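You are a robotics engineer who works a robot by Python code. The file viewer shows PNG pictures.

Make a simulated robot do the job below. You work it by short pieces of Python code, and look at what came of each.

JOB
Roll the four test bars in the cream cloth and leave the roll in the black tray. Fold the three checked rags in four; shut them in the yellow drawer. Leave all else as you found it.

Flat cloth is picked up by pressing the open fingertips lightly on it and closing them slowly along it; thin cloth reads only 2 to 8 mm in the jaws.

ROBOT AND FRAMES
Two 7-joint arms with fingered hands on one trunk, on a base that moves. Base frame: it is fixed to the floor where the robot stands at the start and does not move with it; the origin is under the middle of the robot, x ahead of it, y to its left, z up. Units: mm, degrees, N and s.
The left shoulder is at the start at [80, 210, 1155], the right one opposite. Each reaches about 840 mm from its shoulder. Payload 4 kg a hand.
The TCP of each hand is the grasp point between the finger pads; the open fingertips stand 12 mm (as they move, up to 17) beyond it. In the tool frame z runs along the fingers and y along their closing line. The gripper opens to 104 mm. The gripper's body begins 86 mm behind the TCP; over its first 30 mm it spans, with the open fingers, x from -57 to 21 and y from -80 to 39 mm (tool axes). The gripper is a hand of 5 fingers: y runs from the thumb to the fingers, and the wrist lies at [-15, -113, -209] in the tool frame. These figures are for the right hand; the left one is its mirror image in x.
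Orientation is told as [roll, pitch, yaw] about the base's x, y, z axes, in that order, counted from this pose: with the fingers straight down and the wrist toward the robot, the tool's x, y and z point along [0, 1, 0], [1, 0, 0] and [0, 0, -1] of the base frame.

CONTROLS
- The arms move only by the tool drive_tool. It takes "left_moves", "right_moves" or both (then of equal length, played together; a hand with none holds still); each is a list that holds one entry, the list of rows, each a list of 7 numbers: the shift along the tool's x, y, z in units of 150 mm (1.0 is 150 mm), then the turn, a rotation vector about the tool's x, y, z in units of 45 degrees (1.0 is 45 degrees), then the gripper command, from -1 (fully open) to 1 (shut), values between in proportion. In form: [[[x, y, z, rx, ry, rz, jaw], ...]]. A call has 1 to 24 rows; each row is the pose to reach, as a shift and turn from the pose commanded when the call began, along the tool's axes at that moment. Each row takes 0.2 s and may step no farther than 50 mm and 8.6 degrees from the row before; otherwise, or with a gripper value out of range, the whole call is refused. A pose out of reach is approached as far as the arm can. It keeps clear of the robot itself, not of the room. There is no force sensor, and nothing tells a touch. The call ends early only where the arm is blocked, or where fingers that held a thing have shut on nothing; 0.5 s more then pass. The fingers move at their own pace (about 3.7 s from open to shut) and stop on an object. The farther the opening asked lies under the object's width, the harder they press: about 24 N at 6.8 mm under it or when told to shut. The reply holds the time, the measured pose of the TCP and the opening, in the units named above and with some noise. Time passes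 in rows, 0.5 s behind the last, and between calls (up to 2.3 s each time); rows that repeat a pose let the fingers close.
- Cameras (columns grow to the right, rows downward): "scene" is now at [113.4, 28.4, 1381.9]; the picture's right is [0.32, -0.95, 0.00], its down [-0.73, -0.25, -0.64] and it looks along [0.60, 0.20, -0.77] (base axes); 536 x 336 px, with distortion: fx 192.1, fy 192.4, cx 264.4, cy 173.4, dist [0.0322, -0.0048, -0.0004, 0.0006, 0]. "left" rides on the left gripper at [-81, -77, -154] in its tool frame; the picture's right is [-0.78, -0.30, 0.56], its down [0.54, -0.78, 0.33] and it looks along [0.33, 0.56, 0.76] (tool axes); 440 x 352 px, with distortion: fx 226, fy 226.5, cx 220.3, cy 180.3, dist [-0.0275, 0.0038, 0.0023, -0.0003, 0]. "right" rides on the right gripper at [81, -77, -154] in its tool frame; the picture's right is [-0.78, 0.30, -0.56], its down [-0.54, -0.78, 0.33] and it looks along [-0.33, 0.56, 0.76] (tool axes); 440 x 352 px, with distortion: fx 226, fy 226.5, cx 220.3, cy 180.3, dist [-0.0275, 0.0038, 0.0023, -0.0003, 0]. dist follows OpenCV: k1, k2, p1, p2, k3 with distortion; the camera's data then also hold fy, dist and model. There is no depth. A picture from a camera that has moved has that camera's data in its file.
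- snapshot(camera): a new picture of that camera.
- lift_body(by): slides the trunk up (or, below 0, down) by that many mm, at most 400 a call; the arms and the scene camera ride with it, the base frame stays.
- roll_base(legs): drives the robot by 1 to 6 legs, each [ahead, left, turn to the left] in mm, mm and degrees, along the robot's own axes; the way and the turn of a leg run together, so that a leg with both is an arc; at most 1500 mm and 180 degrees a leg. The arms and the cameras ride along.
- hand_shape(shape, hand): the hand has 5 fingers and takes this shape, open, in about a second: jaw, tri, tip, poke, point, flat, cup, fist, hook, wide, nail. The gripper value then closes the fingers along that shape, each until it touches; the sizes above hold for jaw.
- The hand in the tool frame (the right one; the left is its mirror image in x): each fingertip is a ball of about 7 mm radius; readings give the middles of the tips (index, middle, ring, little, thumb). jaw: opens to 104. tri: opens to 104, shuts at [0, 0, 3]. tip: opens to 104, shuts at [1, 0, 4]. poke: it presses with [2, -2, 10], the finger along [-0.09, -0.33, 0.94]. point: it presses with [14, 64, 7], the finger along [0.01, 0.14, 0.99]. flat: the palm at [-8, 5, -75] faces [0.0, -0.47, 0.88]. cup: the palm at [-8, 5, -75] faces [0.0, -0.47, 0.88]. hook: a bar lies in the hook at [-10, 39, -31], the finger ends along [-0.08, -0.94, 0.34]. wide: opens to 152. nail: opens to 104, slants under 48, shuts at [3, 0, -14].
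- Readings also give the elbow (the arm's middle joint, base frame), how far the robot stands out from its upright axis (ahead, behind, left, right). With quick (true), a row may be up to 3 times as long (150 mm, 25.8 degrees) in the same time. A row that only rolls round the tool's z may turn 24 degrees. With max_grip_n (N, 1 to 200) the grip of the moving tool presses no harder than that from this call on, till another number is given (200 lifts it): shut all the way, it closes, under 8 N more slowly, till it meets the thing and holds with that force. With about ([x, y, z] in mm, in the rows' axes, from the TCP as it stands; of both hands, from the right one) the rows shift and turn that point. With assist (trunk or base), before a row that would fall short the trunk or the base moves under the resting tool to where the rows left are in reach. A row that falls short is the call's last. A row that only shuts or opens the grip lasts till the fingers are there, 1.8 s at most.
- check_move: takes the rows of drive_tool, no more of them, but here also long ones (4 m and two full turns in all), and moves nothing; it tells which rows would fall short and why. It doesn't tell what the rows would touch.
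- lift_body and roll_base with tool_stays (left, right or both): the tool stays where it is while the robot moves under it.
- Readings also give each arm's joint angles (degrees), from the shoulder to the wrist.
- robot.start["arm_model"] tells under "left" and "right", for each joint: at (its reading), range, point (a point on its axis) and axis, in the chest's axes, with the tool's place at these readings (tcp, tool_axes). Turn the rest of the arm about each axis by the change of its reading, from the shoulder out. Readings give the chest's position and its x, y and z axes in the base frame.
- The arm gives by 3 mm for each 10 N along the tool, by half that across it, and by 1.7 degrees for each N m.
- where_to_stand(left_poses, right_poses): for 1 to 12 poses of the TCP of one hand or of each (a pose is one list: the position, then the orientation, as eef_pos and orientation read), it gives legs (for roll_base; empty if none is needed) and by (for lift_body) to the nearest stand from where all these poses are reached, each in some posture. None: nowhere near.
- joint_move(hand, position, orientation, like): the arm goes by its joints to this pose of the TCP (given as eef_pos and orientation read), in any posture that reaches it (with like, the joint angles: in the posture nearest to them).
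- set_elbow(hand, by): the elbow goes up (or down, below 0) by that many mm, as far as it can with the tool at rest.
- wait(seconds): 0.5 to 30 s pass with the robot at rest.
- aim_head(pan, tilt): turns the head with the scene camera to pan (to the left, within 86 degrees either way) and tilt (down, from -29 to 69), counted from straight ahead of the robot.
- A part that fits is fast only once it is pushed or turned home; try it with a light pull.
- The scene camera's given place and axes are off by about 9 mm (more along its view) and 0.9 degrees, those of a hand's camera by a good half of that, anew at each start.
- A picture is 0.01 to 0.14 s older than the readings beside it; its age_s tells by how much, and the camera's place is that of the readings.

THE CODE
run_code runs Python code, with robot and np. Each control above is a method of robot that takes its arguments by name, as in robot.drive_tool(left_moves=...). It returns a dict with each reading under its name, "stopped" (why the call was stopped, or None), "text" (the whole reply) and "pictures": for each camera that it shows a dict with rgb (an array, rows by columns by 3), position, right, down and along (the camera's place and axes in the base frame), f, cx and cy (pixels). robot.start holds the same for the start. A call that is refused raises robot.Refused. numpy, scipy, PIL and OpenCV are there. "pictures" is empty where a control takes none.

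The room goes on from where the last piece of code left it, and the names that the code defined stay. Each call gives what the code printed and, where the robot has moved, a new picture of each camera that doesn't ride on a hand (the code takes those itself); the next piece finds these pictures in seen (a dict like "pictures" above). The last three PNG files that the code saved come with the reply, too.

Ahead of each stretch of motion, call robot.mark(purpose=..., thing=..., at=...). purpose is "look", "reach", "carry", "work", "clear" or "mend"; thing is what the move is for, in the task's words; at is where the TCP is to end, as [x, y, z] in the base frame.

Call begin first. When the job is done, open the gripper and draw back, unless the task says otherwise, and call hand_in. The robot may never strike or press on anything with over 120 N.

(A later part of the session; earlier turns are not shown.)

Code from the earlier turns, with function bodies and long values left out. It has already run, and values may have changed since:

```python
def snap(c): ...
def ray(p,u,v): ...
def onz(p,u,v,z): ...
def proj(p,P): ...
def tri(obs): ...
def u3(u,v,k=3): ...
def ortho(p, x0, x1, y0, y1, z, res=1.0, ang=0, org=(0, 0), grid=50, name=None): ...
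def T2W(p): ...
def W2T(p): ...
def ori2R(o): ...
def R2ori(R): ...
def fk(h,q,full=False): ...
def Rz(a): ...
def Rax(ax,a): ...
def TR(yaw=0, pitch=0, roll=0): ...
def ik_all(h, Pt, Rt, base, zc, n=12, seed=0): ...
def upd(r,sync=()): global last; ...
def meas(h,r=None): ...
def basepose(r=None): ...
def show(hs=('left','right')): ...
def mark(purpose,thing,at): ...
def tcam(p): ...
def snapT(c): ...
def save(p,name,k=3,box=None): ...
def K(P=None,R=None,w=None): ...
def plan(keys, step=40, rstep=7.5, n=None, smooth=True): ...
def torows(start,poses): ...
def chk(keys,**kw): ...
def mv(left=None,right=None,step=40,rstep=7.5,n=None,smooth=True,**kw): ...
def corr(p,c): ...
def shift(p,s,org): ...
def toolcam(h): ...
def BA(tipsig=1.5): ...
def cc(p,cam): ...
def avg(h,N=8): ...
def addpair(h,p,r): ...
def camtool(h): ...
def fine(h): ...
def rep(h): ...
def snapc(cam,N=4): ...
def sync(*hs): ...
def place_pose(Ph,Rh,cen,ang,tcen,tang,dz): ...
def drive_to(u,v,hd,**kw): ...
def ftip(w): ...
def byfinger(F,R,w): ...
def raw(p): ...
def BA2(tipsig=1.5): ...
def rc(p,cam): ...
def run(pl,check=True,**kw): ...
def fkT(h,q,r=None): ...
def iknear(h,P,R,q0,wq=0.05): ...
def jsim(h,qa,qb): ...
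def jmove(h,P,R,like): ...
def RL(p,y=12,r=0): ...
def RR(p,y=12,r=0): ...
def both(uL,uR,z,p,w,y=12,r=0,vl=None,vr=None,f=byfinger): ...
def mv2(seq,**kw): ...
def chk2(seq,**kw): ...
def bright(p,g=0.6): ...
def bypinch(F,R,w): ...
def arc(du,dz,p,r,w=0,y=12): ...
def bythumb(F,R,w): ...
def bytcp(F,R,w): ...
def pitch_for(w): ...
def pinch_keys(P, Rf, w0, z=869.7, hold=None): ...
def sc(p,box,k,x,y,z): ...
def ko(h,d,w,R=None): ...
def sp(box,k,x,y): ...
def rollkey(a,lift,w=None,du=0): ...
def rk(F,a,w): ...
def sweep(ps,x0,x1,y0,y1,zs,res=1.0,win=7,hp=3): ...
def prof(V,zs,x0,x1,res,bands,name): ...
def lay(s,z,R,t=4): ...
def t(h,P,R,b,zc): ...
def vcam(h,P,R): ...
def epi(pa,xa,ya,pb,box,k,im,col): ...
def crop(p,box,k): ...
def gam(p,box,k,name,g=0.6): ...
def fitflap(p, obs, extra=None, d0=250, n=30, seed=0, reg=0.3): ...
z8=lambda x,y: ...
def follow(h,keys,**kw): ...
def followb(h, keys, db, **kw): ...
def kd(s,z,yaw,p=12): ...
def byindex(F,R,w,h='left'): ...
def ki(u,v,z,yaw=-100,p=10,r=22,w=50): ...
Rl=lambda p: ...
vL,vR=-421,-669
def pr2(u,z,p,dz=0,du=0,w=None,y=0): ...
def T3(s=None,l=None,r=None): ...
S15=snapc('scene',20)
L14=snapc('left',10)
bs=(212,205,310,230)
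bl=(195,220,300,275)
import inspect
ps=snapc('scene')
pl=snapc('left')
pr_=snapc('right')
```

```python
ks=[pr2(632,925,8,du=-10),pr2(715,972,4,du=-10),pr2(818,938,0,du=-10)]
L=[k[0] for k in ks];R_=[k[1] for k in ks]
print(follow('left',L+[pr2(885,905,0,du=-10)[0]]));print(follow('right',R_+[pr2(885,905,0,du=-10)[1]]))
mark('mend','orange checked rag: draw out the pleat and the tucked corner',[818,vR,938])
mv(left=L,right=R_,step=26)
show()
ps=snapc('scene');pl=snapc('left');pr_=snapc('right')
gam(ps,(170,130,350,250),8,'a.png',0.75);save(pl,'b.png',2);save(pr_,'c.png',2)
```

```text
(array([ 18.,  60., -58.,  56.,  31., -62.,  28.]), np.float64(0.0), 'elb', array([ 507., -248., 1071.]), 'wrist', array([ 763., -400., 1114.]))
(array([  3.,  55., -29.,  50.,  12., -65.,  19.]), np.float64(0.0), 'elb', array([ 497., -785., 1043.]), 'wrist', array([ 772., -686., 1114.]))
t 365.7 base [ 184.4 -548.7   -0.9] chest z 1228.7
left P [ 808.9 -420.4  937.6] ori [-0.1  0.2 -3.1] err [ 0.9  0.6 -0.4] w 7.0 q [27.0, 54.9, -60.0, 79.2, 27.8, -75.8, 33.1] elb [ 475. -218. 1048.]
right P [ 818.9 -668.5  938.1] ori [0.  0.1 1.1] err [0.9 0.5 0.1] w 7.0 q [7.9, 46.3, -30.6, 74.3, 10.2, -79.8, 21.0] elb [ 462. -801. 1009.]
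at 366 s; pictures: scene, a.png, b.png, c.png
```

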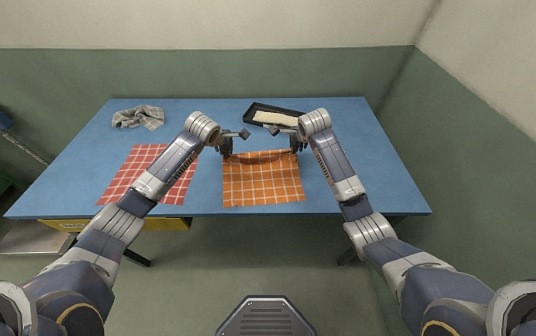

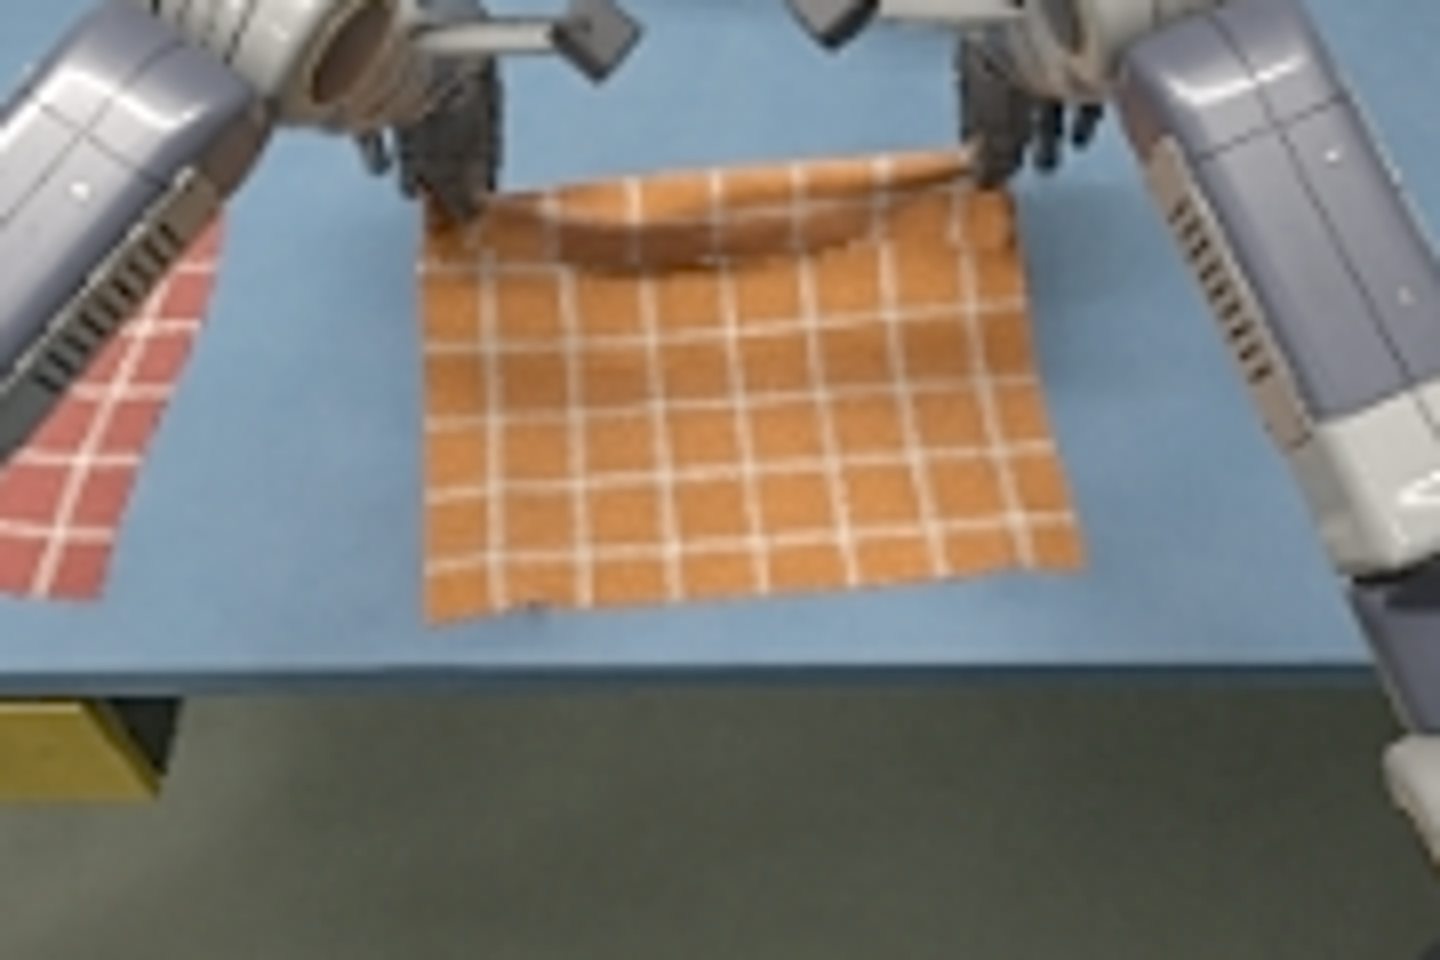

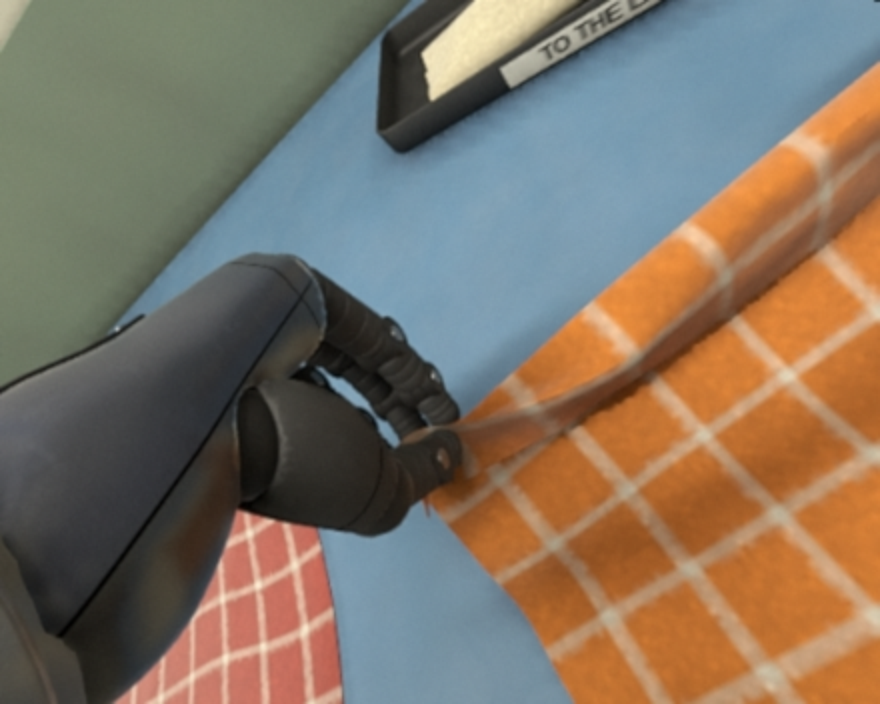

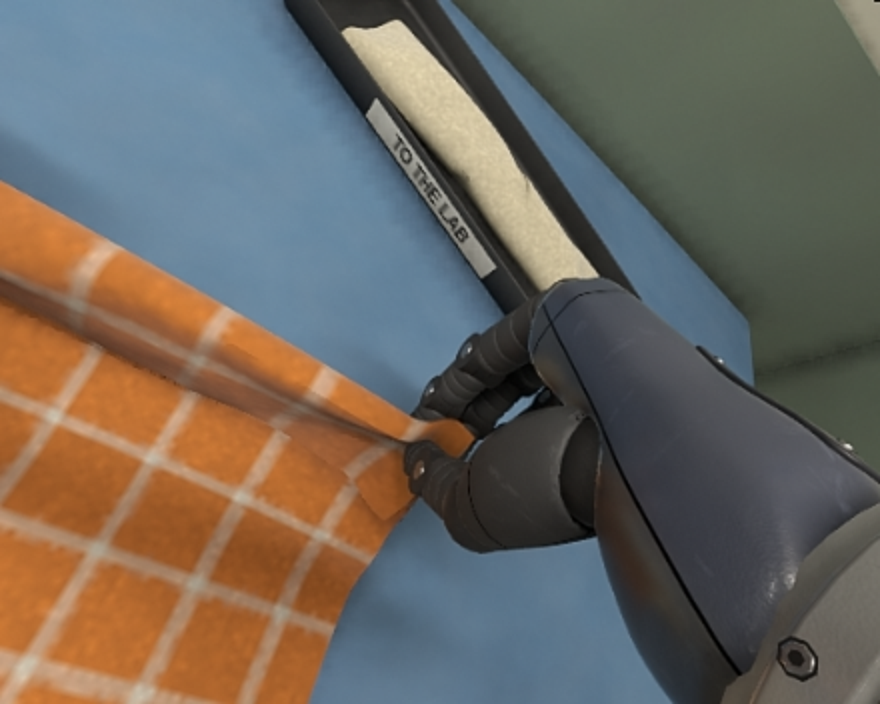

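```python
box=(170,130,350,250)
for nm,(x,y) in dict(NL=(427,626),NR=(1086,569),Nmid=(764,596),l270L=(426,572),l270R=(1074,517),l230L=(426,497),l230R=(1058,446),l190L=(426,425),l190R=(1040,379),l150L=(424,351),l150R=(1026,302)).items():
    print(nm,onz(ps,sp(box,8,x,y),862).round(0))
im=ortho(ps,580,920,-740,-340,862,0.4,grid=50,name='a.png')
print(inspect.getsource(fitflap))
```

```text
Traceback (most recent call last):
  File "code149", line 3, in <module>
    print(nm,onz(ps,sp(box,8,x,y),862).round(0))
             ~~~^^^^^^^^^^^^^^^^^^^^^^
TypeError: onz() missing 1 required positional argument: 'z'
at 366 s; pictures: none, as the robot has not moved
```

```python
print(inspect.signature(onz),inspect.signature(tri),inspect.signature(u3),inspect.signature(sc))
box=(170,130,350,250)
for nm,(x,y) in dict(NL=(427,626),NR=(1086,569),Nmid=(764,596),l270L=(426,572),l270R=(1074,517),l230L=(426,497),l230R=(1058,446),l190L=(426,425),l190R=(1040,379),l150L=(424,351),l150R=(1026,302)).items():
    print(nm,onz(ps,*sp(box,8,x,y),862).round(0))
im=ortho(ps,580,920,-740,-340,862,0.4,grid=50,name='a.png')
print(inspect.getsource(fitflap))
```

```text
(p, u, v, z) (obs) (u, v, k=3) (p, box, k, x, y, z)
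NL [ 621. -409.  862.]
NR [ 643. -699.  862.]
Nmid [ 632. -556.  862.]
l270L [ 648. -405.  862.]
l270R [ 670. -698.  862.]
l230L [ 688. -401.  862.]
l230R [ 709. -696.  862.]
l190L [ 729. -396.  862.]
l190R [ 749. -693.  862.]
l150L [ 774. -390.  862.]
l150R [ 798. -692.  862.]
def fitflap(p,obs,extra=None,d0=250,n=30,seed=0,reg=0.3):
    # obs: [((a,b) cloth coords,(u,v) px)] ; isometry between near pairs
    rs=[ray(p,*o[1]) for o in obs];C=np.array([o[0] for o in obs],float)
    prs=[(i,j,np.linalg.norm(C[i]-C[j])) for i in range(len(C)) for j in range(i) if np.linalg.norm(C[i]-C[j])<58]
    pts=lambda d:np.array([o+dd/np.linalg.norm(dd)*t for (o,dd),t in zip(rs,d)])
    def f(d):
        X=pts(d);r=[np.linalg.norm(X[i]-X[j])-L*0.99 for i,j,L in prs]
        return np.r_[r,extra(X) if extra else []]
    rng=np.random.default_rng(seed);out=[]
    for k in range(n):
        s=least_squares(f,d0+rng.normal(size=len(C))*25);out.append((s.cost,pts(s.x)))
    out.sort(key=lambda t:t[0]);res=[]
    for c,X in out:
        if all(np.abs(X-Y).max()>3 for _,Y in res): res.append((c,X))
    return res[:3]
at 366 s; pictures: a.png
```

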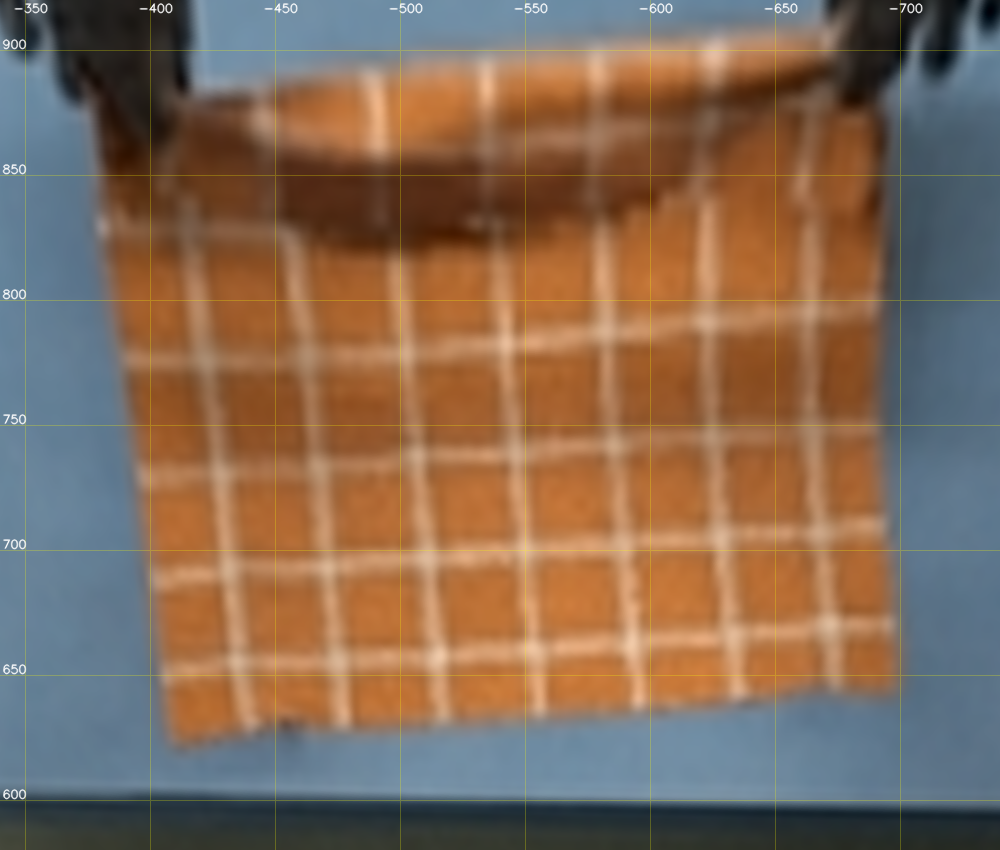

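```python
def o2(uL,vL_,uR,vR_,z,p,y=5,w=None,dz=0): return K((uL,vL_,z+dz),TR(-3+y,p,0),w),K((uR,vR_,z),TR(1+y,p,0),w)
ks=[o2(778,-424,793,-672,930,24,2),o2(742,-428,764,-675,924,44,4),o2(716,-430,742,-677,918,52,5)]
L=[k[0] for k in ks];R_=[k[1] for k in ks]
print(followb('left',L,(0,0)));print(followb('right',R_,(0,0)))
for h,kk in(('left',L),('right',R_)):
    for i in range(1,4): print(followb(h,kk[:i],(0,0)))
```

```text
([9, 68, -52, 38, 53, -107, 25], 'err', np.float64(0.0), 'margin', 8, 'elb', [538.0, -288.0, 1104.0], 'wrist', [810.0, -412.0, 1136.0])
([-5, 73, -26, 17, 26, -104, 6], 'err', np.float64(0.0), 'margin', 11, 'elb', [545.0, -749.0, 1125.0], 'wrist', [838.0, -682.0, 1136.0])
([17, 64, -55, 60, 43, -92, 29], 'err', np.float64(0.0), 'margin', 23, 'elb', [518.0, -249.0, 1086.0], 'wrist', [760.0, -409.0, 1167.0])
([10, 69, -52, 42, 51, -103, 25], 'err', np.float64(0.0), 'margin', 12, 'elb', [538.0, -282.0, 1107.0], 'wrist', [805.0, -412.0, 1153.0])
([9, 68, -52, 38, 53, -107, 25], 'err', np.float64(0.0), 'margin', 8, 'elb', [538.0, -288.0, 1104.0], 'wrist', [810.0, -412.0, 1136.0])
([3, 59, -27, 52, 21, -95, 15], 'err', np.float64(0.0), 'margin', 20, 'elb', [511.0, -785.0, 1061.0], 'wrist', [775.0, -688.0, 1167.0])
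([-3, 71, -26, 26, 25, -101, 8], 'err', np.float64(0.0), 'margin', 14, 'elb', [541.0, -759.0, 1112.0], 'wrist', [829.0, -684.0, 1153.0])
([-5, 73, -26, 17, 26, -104, 6], 'err', np.float64(0.0), 'margin', 11, 'elb', [545.0, -749.0, 1125.0], 'wrist', [838.0, -682.0, 1136.0])
at 366 s; pictures: none, as the robot has not moved
```

```python
ks=[o2(778,-424,793,-672,930,22,2),o2(735,-428,758,-675,923,42,4)]
mark('work','orange checked rag: first fold',[698,-680,876])
mv(left=[k[0] for k in ks],right=[k[1] for k in ks],step=24)
show()
ps=snapc('scene');pl=snapc('left');pr_=snapc('right')
gam(ps,(170,130,350,250),8,'a.png',0.75);save(pl,'b.png',2);save(pr_,'c.png',2)
```

```text
t 368.1 base [ 184.4 -548.7   -0.9] chest z 1228.7
left P [ 735.2 -427.4  922.3] ori [-0.1 42.1  0.7] err [ 0.2  0.6 -0.7] w 7.0 q [12.3, 65.8, -51.8, 49.3, 48.8, -103.5, 26.9] elb [ 528. -271. 1094.]
right P [ 758.9 -674.7  923.2] ori [-0.1 41.8  5.1] err [0.9 0.3 0.2] w 7.0 q [-0.9, 66.3, -25.8, 35.9, 24.5, -103.6, 10.0] elb [ 529. -769. 1092.]
at 368 s; pictures: scene, a.png, b.png, c.png
```

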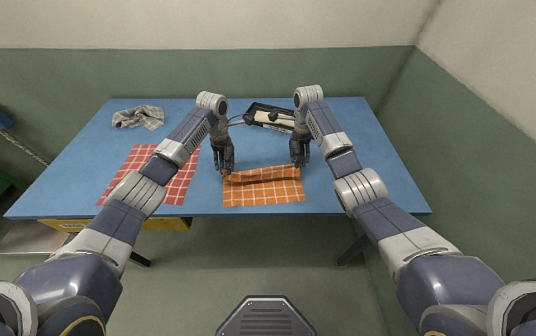

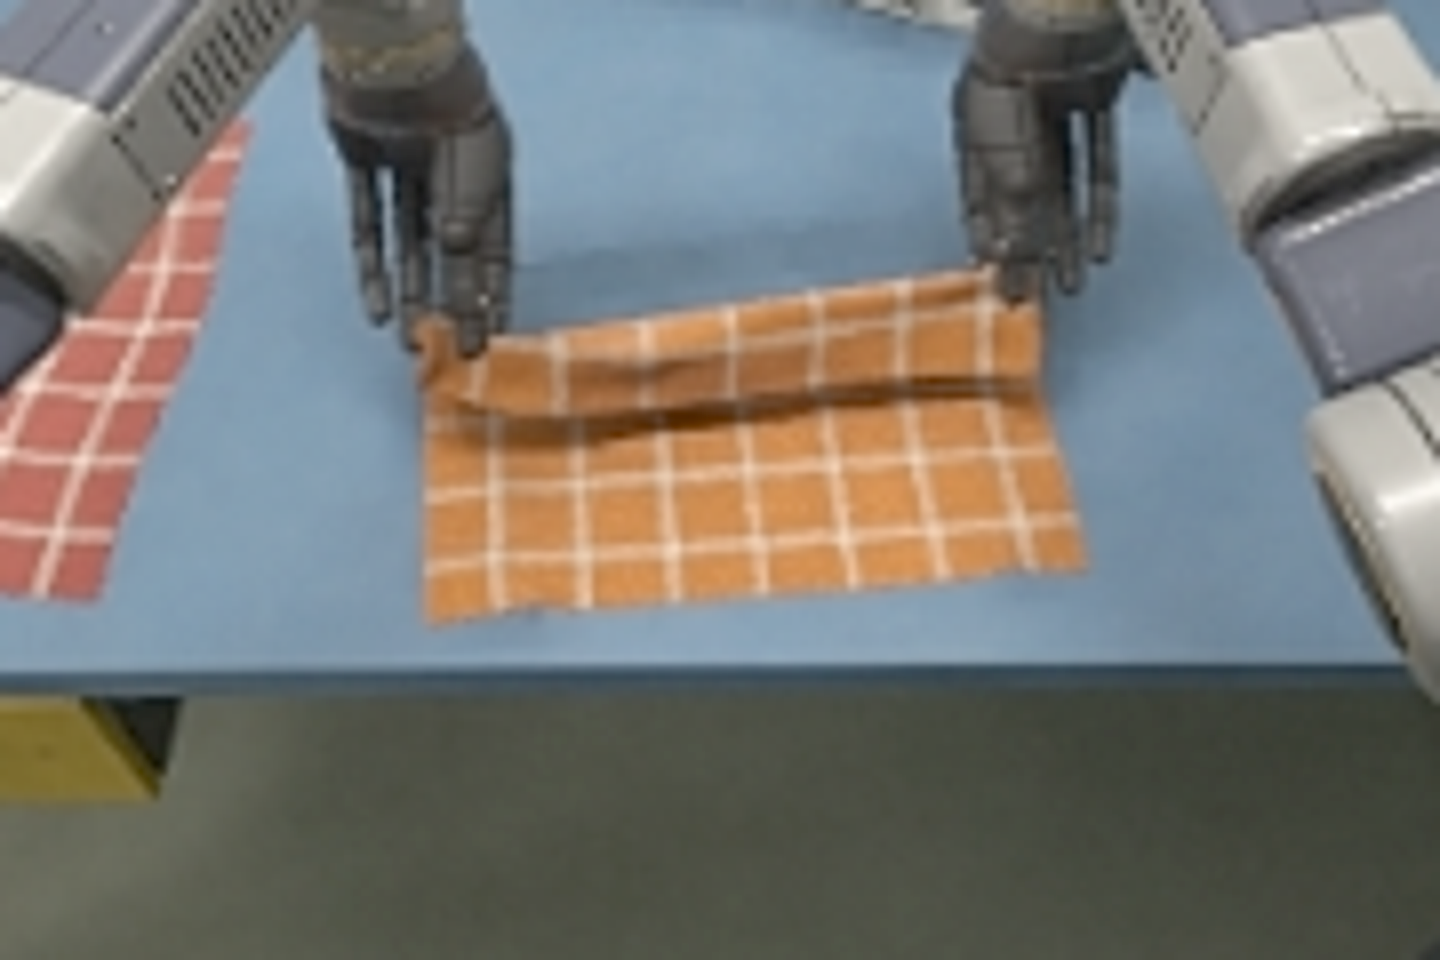

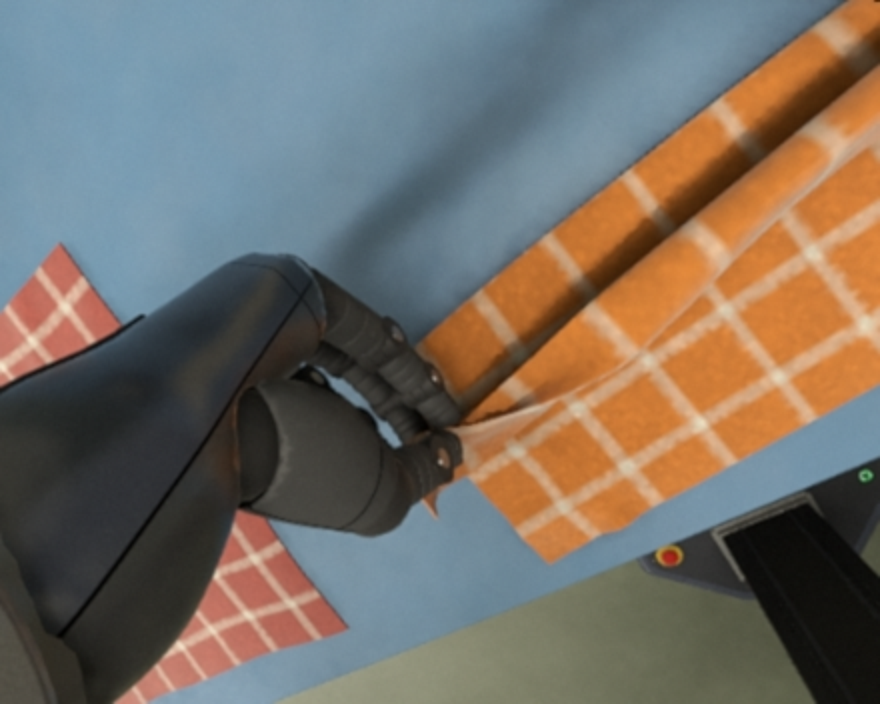

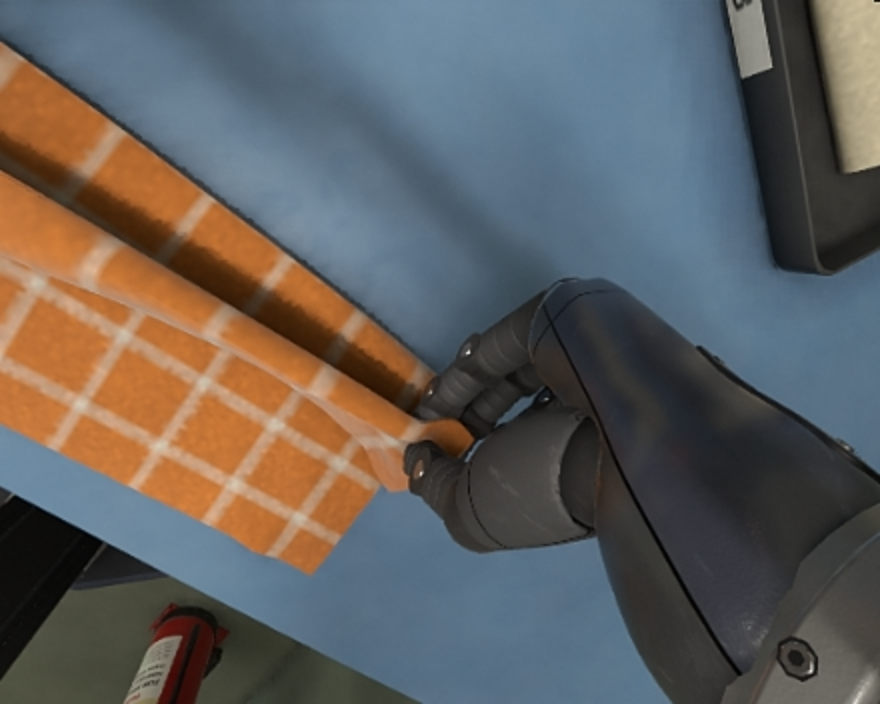

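```python
def hz(p,k,x,y,z): return onz(p,(x+0.5)/k-0.5,(y+0.5)/k-0.5,z).round(0)
for z in(866,874,882):
    print(z,'L crease',[hz(pl,2,*q,z).tolist() for q in[(474,292),(545,236),(626,173),(714,101)]],'R crease',[hz(pr_,2,*q,z).tolist() for q in[(362,314),(290,257),(210,196),(120,128)]])
print('NL',hz(pl,2,553,563,862),'NR',hz(pr_,2,313,575,862),'l270L',hz(pl,2,520,530,862),'l270R',hz(pr_,2,339,545,862))
# hem by stereo
P1=lambda x,y:((x+0.5)/2-0.5,(y+0.5)/2-0.5)
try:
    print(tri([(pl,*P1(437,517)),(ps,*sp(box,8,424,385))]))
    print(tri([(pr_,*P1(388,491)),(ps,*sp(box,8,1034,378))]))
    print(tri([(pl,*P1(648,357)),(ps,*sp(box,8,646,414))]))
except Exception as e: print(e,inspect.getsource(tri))
```

```text
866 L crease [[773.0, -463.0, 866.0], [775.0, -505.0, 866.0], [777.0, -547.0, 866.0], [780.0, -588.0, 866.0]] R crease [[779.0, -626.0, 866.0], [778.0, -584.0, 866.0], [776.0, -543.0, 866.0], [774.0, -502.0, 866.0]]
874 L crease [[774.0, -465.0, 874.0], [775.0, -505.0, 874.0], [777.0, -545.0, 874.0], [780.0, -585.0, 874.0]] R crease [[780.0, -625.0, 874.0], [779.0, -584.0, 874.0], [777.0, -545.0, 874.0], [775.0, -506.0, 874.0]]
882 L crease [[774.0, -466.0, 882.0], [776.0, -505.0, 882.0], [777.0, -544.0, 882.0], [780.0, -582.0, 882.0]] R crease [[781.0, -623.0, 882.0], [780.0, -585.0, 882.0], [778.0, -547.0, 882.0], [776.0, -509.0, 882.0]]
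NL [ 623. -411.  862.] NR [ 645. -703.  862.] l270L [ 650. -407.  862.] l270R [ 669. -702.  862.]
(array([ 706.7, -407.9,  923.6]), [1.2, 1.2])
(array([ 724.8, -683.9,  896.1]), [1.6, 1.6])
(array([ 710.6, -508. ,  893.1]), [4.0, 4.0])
at 368 s; pictures: none, as the robot has not moved
```

```python
ks=[o2(702,-431,730,-678,909,43,5),o2(680,-432,709,-680,892,36,5),o2(670,-433,699,-680,879,18,5),o2(668,-433,697,-680,875,8,5,dz=-0.5)]
mv(left=[k[0] for k in ks],right=[k[1] for k in ks],step=15)
show()
ps=snapc('scene');pl=snapc('left');pr_=snapc('right')
gam(ps,(170,130,350,250),8,'a.png',0.75);save(pl,'b.png',2);save(pr_,'c.png',2)
```

```text
t 370.6 base [ 184.3 -548.7   -0.9] chest z 1228.1
left P [ 667.6 -431.7  875.1] ori [-0.1  7.9  2.1] err [-0.4  1.3  0.6] w 7.0 q [39.3, 36.4, -72.7, 101.6, 16.2, -88.6, 43.3] elb [ 392. -217.  983.]
right P [ 696.9 -679.6  875.4] ori [-0.1  7.8  5.9] err [-0.1  0.4  0.4] w 7.0 q [16.2, 26.2, -34.5, 94.4, 8.4, -87.3, 14.2] elb [ 371. -805.  952.]
at 371 s; pictures: scene, a.png, b.png, c.png
```

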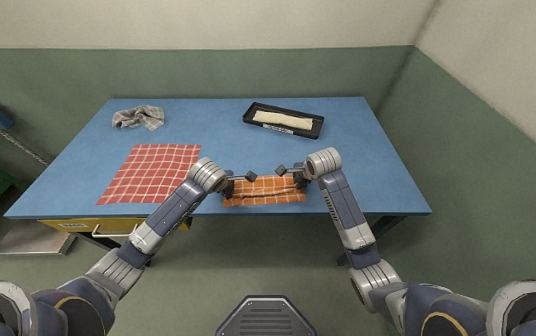

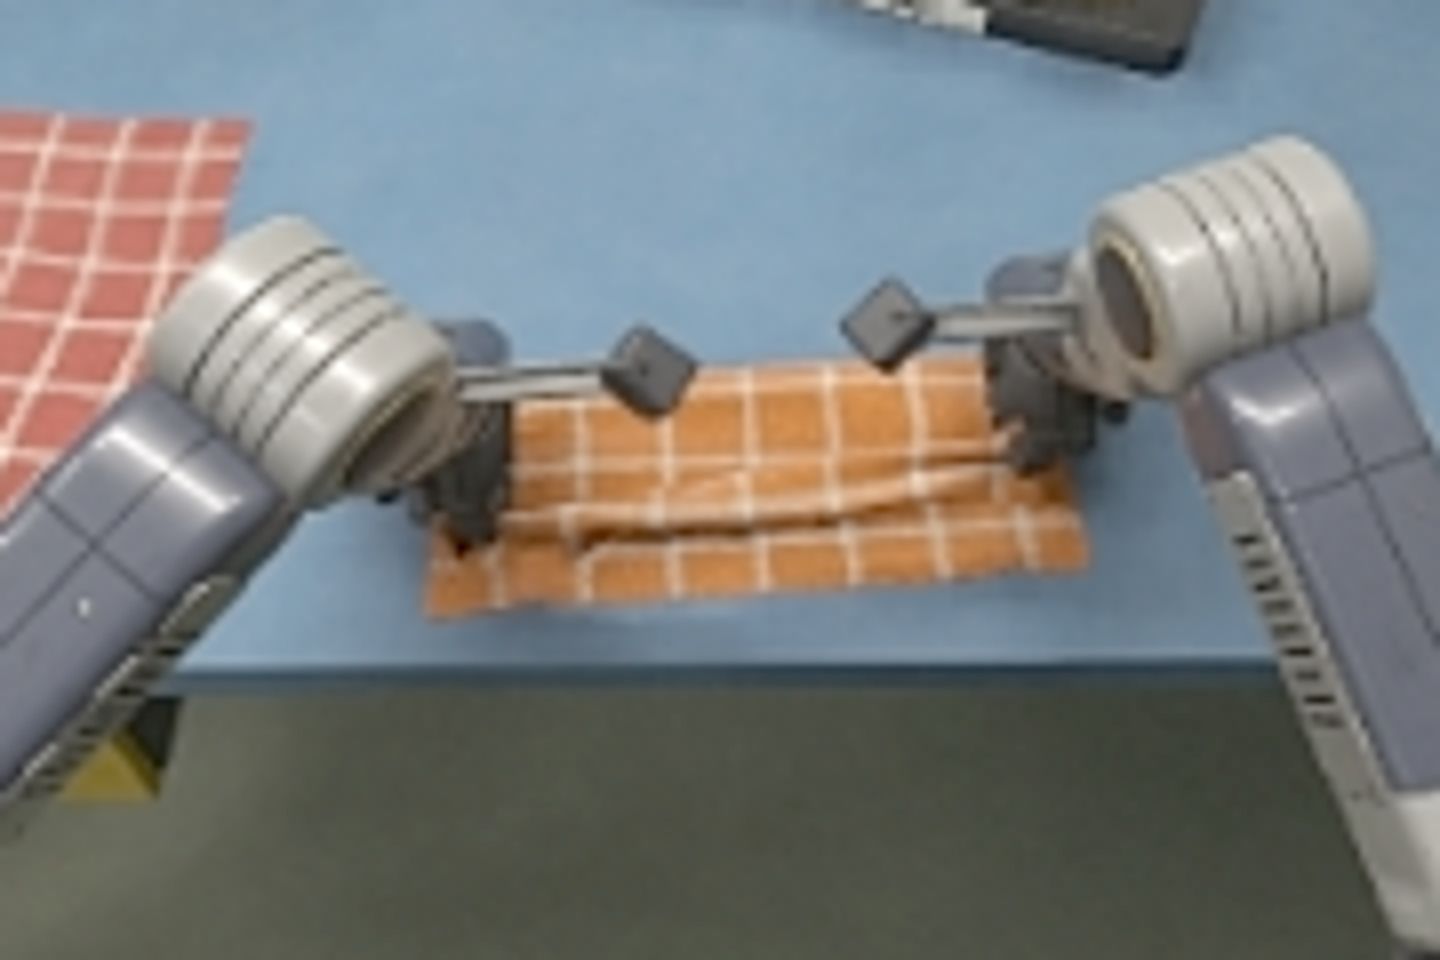

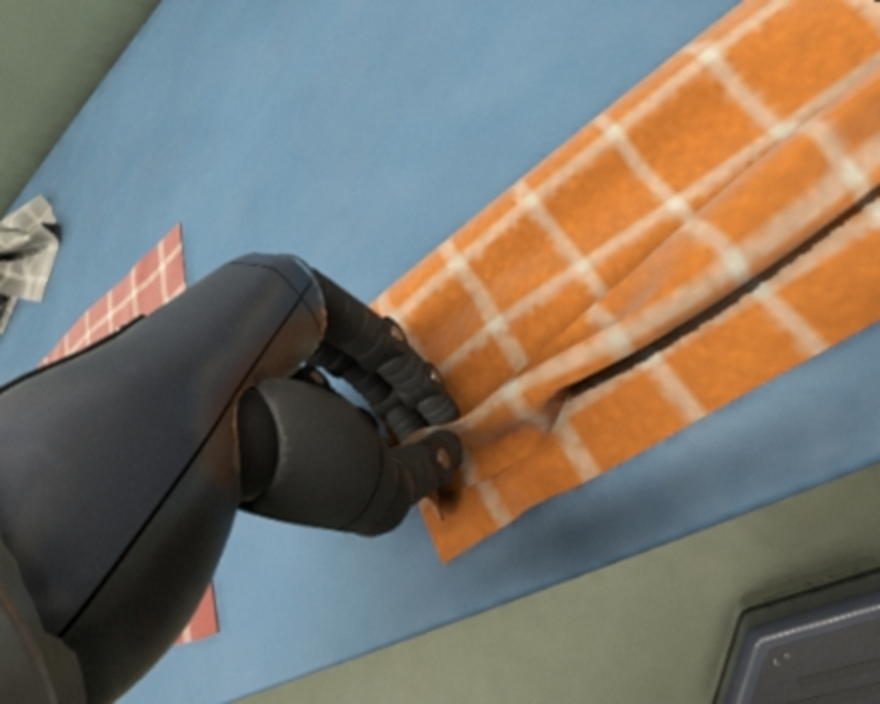

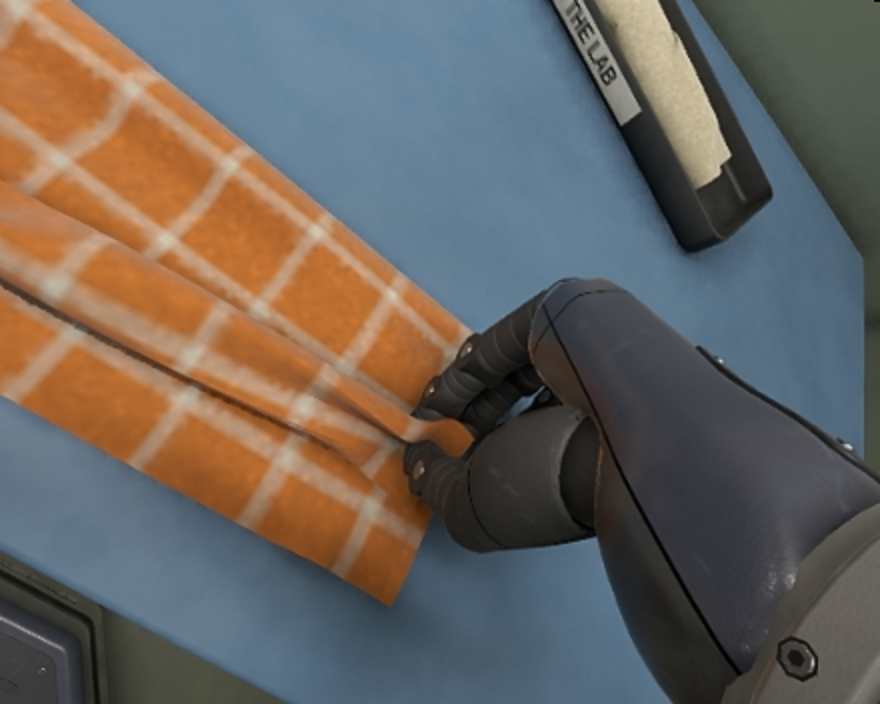

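```python
ks=[o2(684,-432,713,-679,897,28,5),o2(688,-432,717,-679,915,48,5),o2(678,-432,706,-680,912,52,5)]
L=[k[0] for k in ks];R_=[k[1] for k in ks]
print(followb('left',L,(0,0)));print(followb('right',R_,(0,0)))
mark('mend','orange checked rag: free the tucked hem',[706,-680,912])
mv(left=L,right=R_,step=20)
show()
ps=snapc('scene');pl=snapc('left');pr_=snapc('right')
gam(ps,(170,130,350,250),8,'a.png',0.75);save(pl,'b.png',2);save(pr_,'c.png',2)
```

```text
([14, 62, -53, 53, 53, -111, 31], 'err', np.float64(0.0), 'margin', 4, 'elb', [516.0, -267.0, 1075.0], 'wrist', [772.0, -414.0, 1130.0])
([0, 63, -27, 38, 27, -112, 10], 'err', np.float64(0.0), 'margin', 3, 'elb', [520.0, -773.0, 1074.0], 'wrist', [802.0, -685.0, 1130.0])
t 372.6 base [ 184.3 -548.7   -0.9] chest z 1228.3
left P [ 677.4 -431.1  912.4] ori [-0.2 52.   1.9] err [-0.6  0.9  0.4] w 6.8 q [14.4, 61.0, -52.5, 54.8, 52.6, -111.6, 31.6] elb [ 514. -264. 1072.]
right P [ 706.4 -679.6  911.9] ori [ 0.  52.1  5.9] err [ 0.4  0.4 -0.1] w 7.0 q [0.3, 62.0, -27.1, 39.6, 26.8, -112.7, 10.8] elb [ 519. -774. 1072.]
at 373 s; pictures: scene, a.png, b.png, c.png
```

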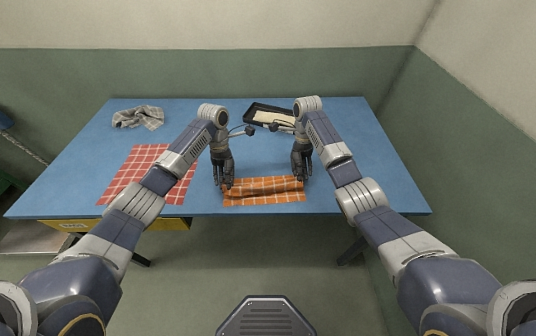

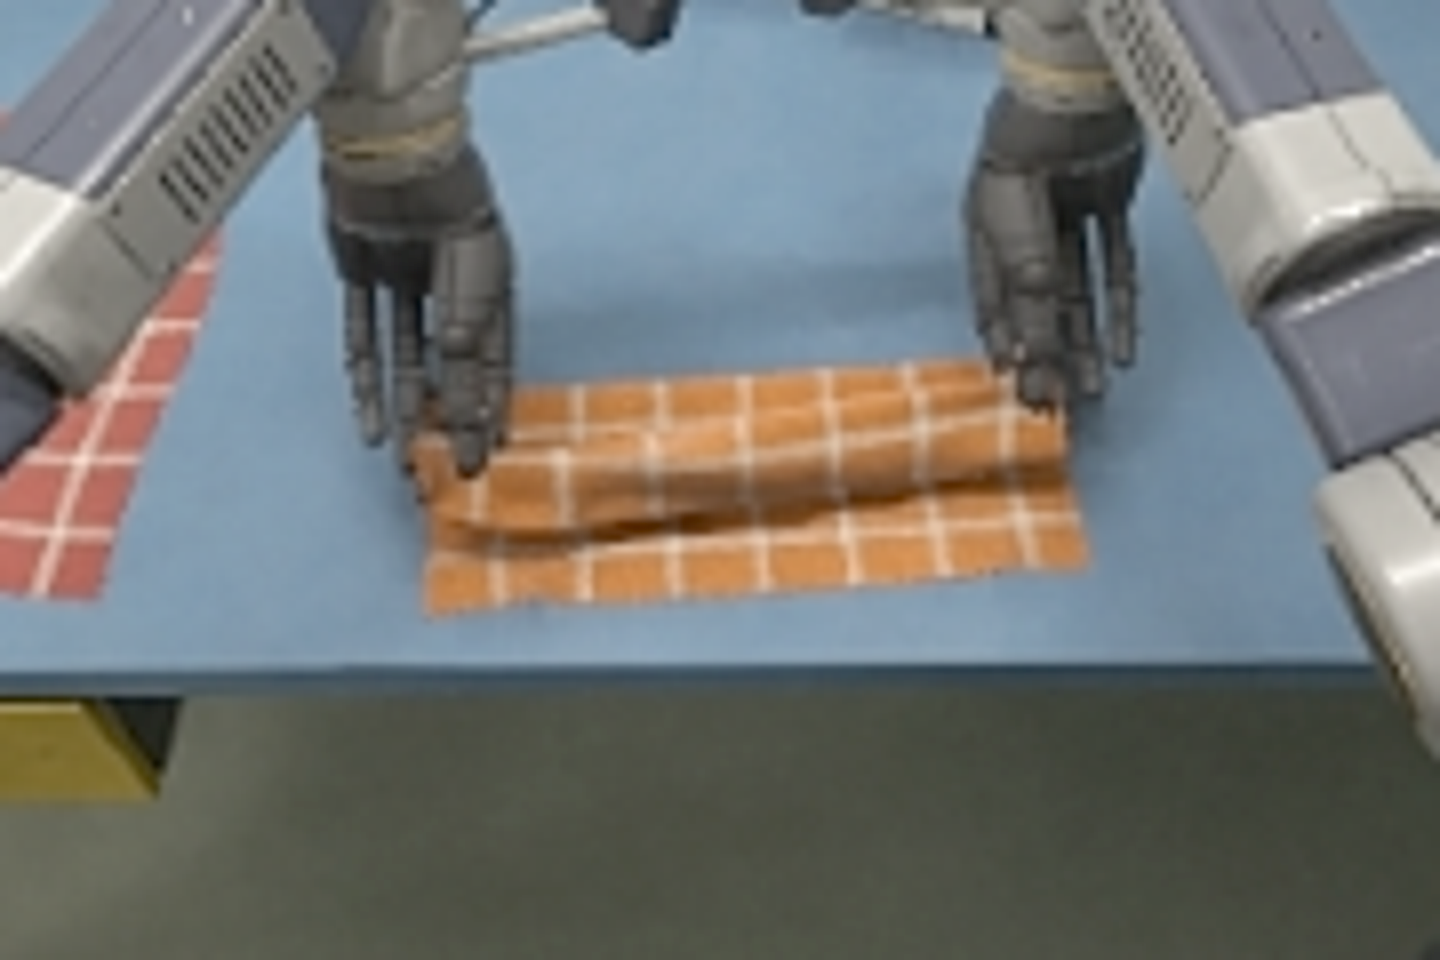

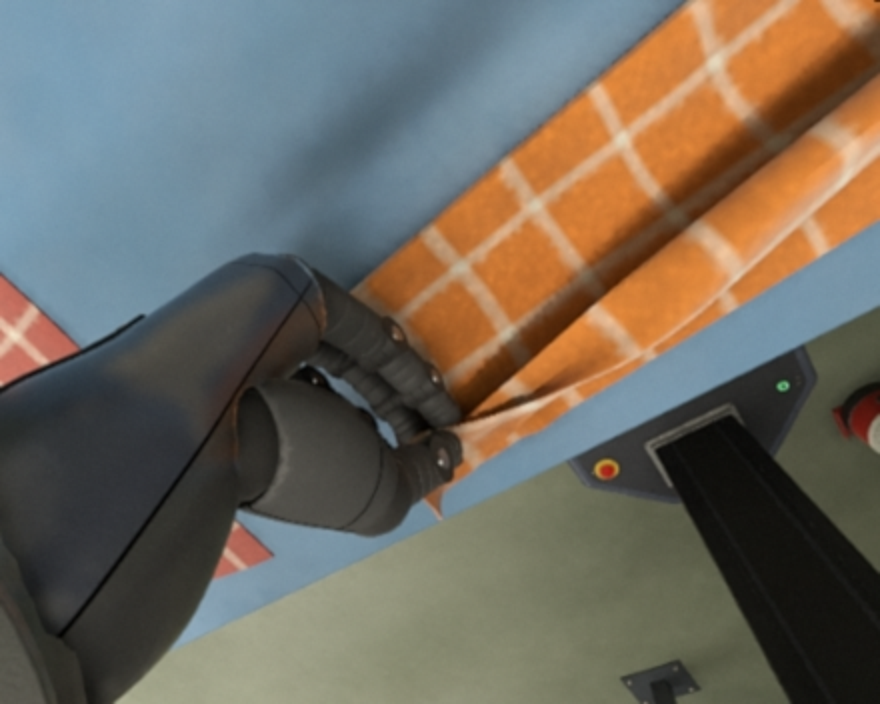

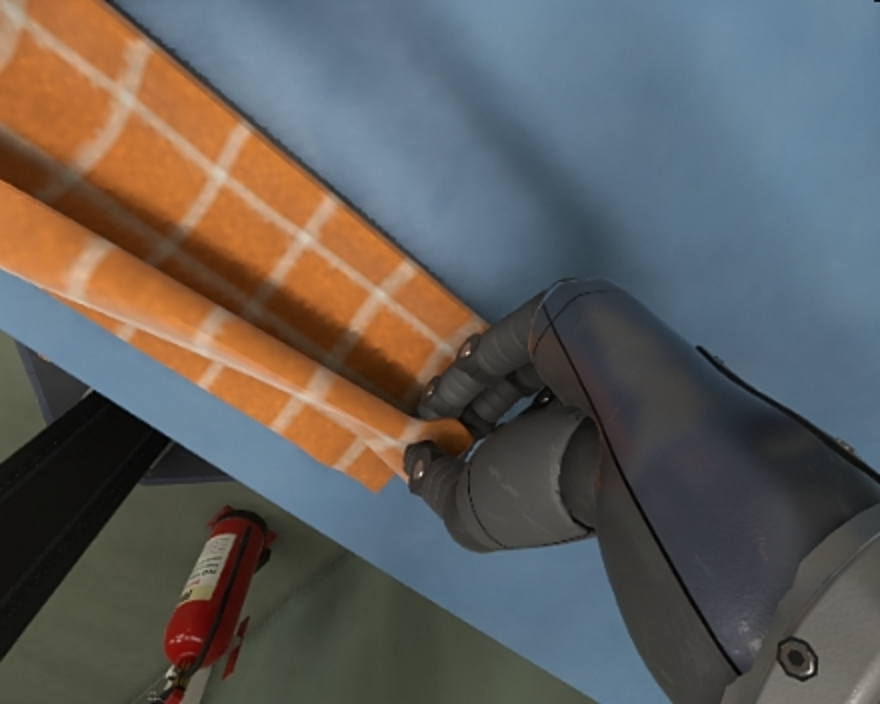

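```python
gam(ps,(215,170,315,212),15,'a.png',0.7)
for z in(863,872,882,892):
    print(z,[onz(ps,*sp(box,8,x,y),z).round(0).tolist() for x,y in[(480,520),(566,528),(660,522),(752,510),(842,497),(925,480),(1012,462),(1060,456)]])
print('low edge',[onz(ps,*sp(box,8,x,y),862).round(0).tolist() for x,y in[(428,616),(586,604),(765,592),(942,577),(1088,569)]])
print('L crease',[hz(pl,2,*q,868).tolist() for q in[(428,228),(503,160),(594,86),(693,3)]],'R crease',[hz(pr_,2,*q,868).tolist() for q in[(415,264),(335,198),(247,125),(145,38)]])
print('s30 line',tri([(pl,*P1(648,355)),(ps,*sp(box,8,655,466))]),tri([(pl,*P1(737,275)),(pr_,*P1(85,295))]),tri([(pr_,*P1(200,345)),(ps,*sp(box,8,838,440))]))
```

```text
863 [[674.0, -427.0, 863.0], [669.0, -467.0, 863.0], [671.0, -510.0, 863.0], [676.0, -552.0, 863.0], [682.0, -593.0, 863.0], [691.0, -632.0, 863.0], [700.0, -673.0, 863.0], [703.0, -696.0, 863.0]]
872 [[668.0, -429.0, 872.0], [663.0, -468.0, 872.0], [665.0, -510.0, 872.0], [671.0, -552.0, 872.0], [677.0, -592.0, 872.0], [685.0, -631.0, 872.0], [694.0, -672.0, 872.0], [697.0, -694.0, 872.0]]
882 [[662.0, -431.0, 882.0], [657.0, -470.0, 882.0], [659.0, -511.0, 882.0], [664.0, -552.0, 882.0], [670.0, -592.0, 882.0], [678.0, -629.0, 882.0], [687.0, -670.0, 882.0], [690.0, -692.0, 882.0]]
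892 [[656.0, -434.0, 892.0], [651.0, -471.0, 892.0], [653.0, -512.0, 892.0], [658.0, -552.0, 892.0], [664.0, -591.0, 892.0], [672.0, -628.0, 892.0], [680.0, -668.0, 892.0], [683.0, -689.0, 892.0]]
low edge [[626.0, -409.0, 862.0], [630.0, -478.0, 862.0], [634.0, -557.0, 862.0], [640.0, -635.0, 862.0], [643.0, -700.0, 862.0]]
L crease [[744.0, -470.0, 868.0], [747.0, -510.0, 868.0], [749.0, -552.0, 868.0], [751.0, -591.0, 868.0]] R crease [[753.0, -630.0, 868.0], [750.0, -588.0, 868.0], [748.0, -548.0, 868.0], [746.0, -506.0, 868.0]]
s30 line (array([ 666.3, -513. ,  915.5]), [2.3, 2.3]) (array([ 676. , -550.9,  912.7]), [1.2, 1.2]) (array([ 683.5, -588.5,  907.2]), [1.4, 1.4])
at 373 s; pictures: a.png
```

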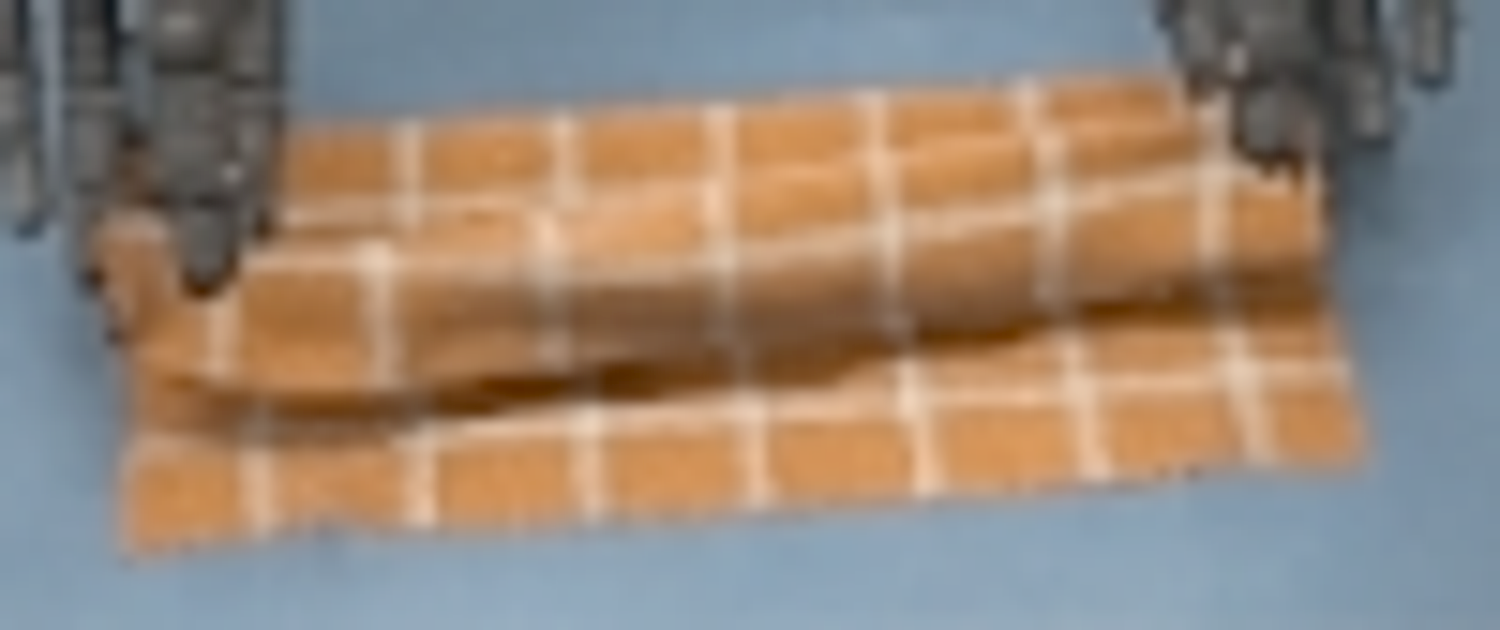

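```python
ks=[o2(730,-428,755,-675,935,25,4),o2(805,-422,824,-669,925,6,4),o2(856,-418,872,-665,895,2,4),o2(868,-417,882,-664,884,2,4)]
L=[k[0] for k in ks];R_=[k[1] for k in ks]
print(followb('left',L,(0,0)));print(followb('right',R_,(0,0)))
mark('mend','orange checked rag: lay it flat for a middle-line fold',[882,-664,884])
mv(left=L,right=R_,step=28)
show()
ps=snapc('scene');pl=snapc('left');pr_=snapc('right')
gam(ps,(170,130,350,250),8,'a.png',0.75);save(pl,'b.png',2);save(pr_,'c.png',2)
```

```text
([17, 58, -58, 55, 28, -64, 32], 'err', np.float64(0.0), 'margin', 5, 'elb', [504.0, -253.0, 1062.0], 'wrist', [762.0, -404.0, 1097.0])
([2, 55, -29, 47, 15, -63, 14], 'err', np.float64(0.0), 'margin', 3, 'elb', [498.0, -784.0, 1041.0], 'wrist', [778.0, -688.0, 1097.0])
t 375.4 base [ 184.4 -548.7   -0.9] chest z 1228.2
left P [ 867.8 -415.4  883.4] ori [-0.2  1.9  1.1] err [-0.2  1.6 -0.6] w 6.8 q [18.2, 58.1, -58.3, 56.4, 28.4, -63.9, 32.7] elb [ 500. -249. 1061.]
right P [ 882.6 -663.5  883.8] ori [0.1 2.1 5.2] err [ 0.6  0.5 -0.2] w 7.0 q [3.0, 54.9, -29.6, 47.2, 16.2, -63.3, 13.8] elb [ 496. -786. 1042.]
at 376 s; pictures: scene, a.png, b.png, c.png
```

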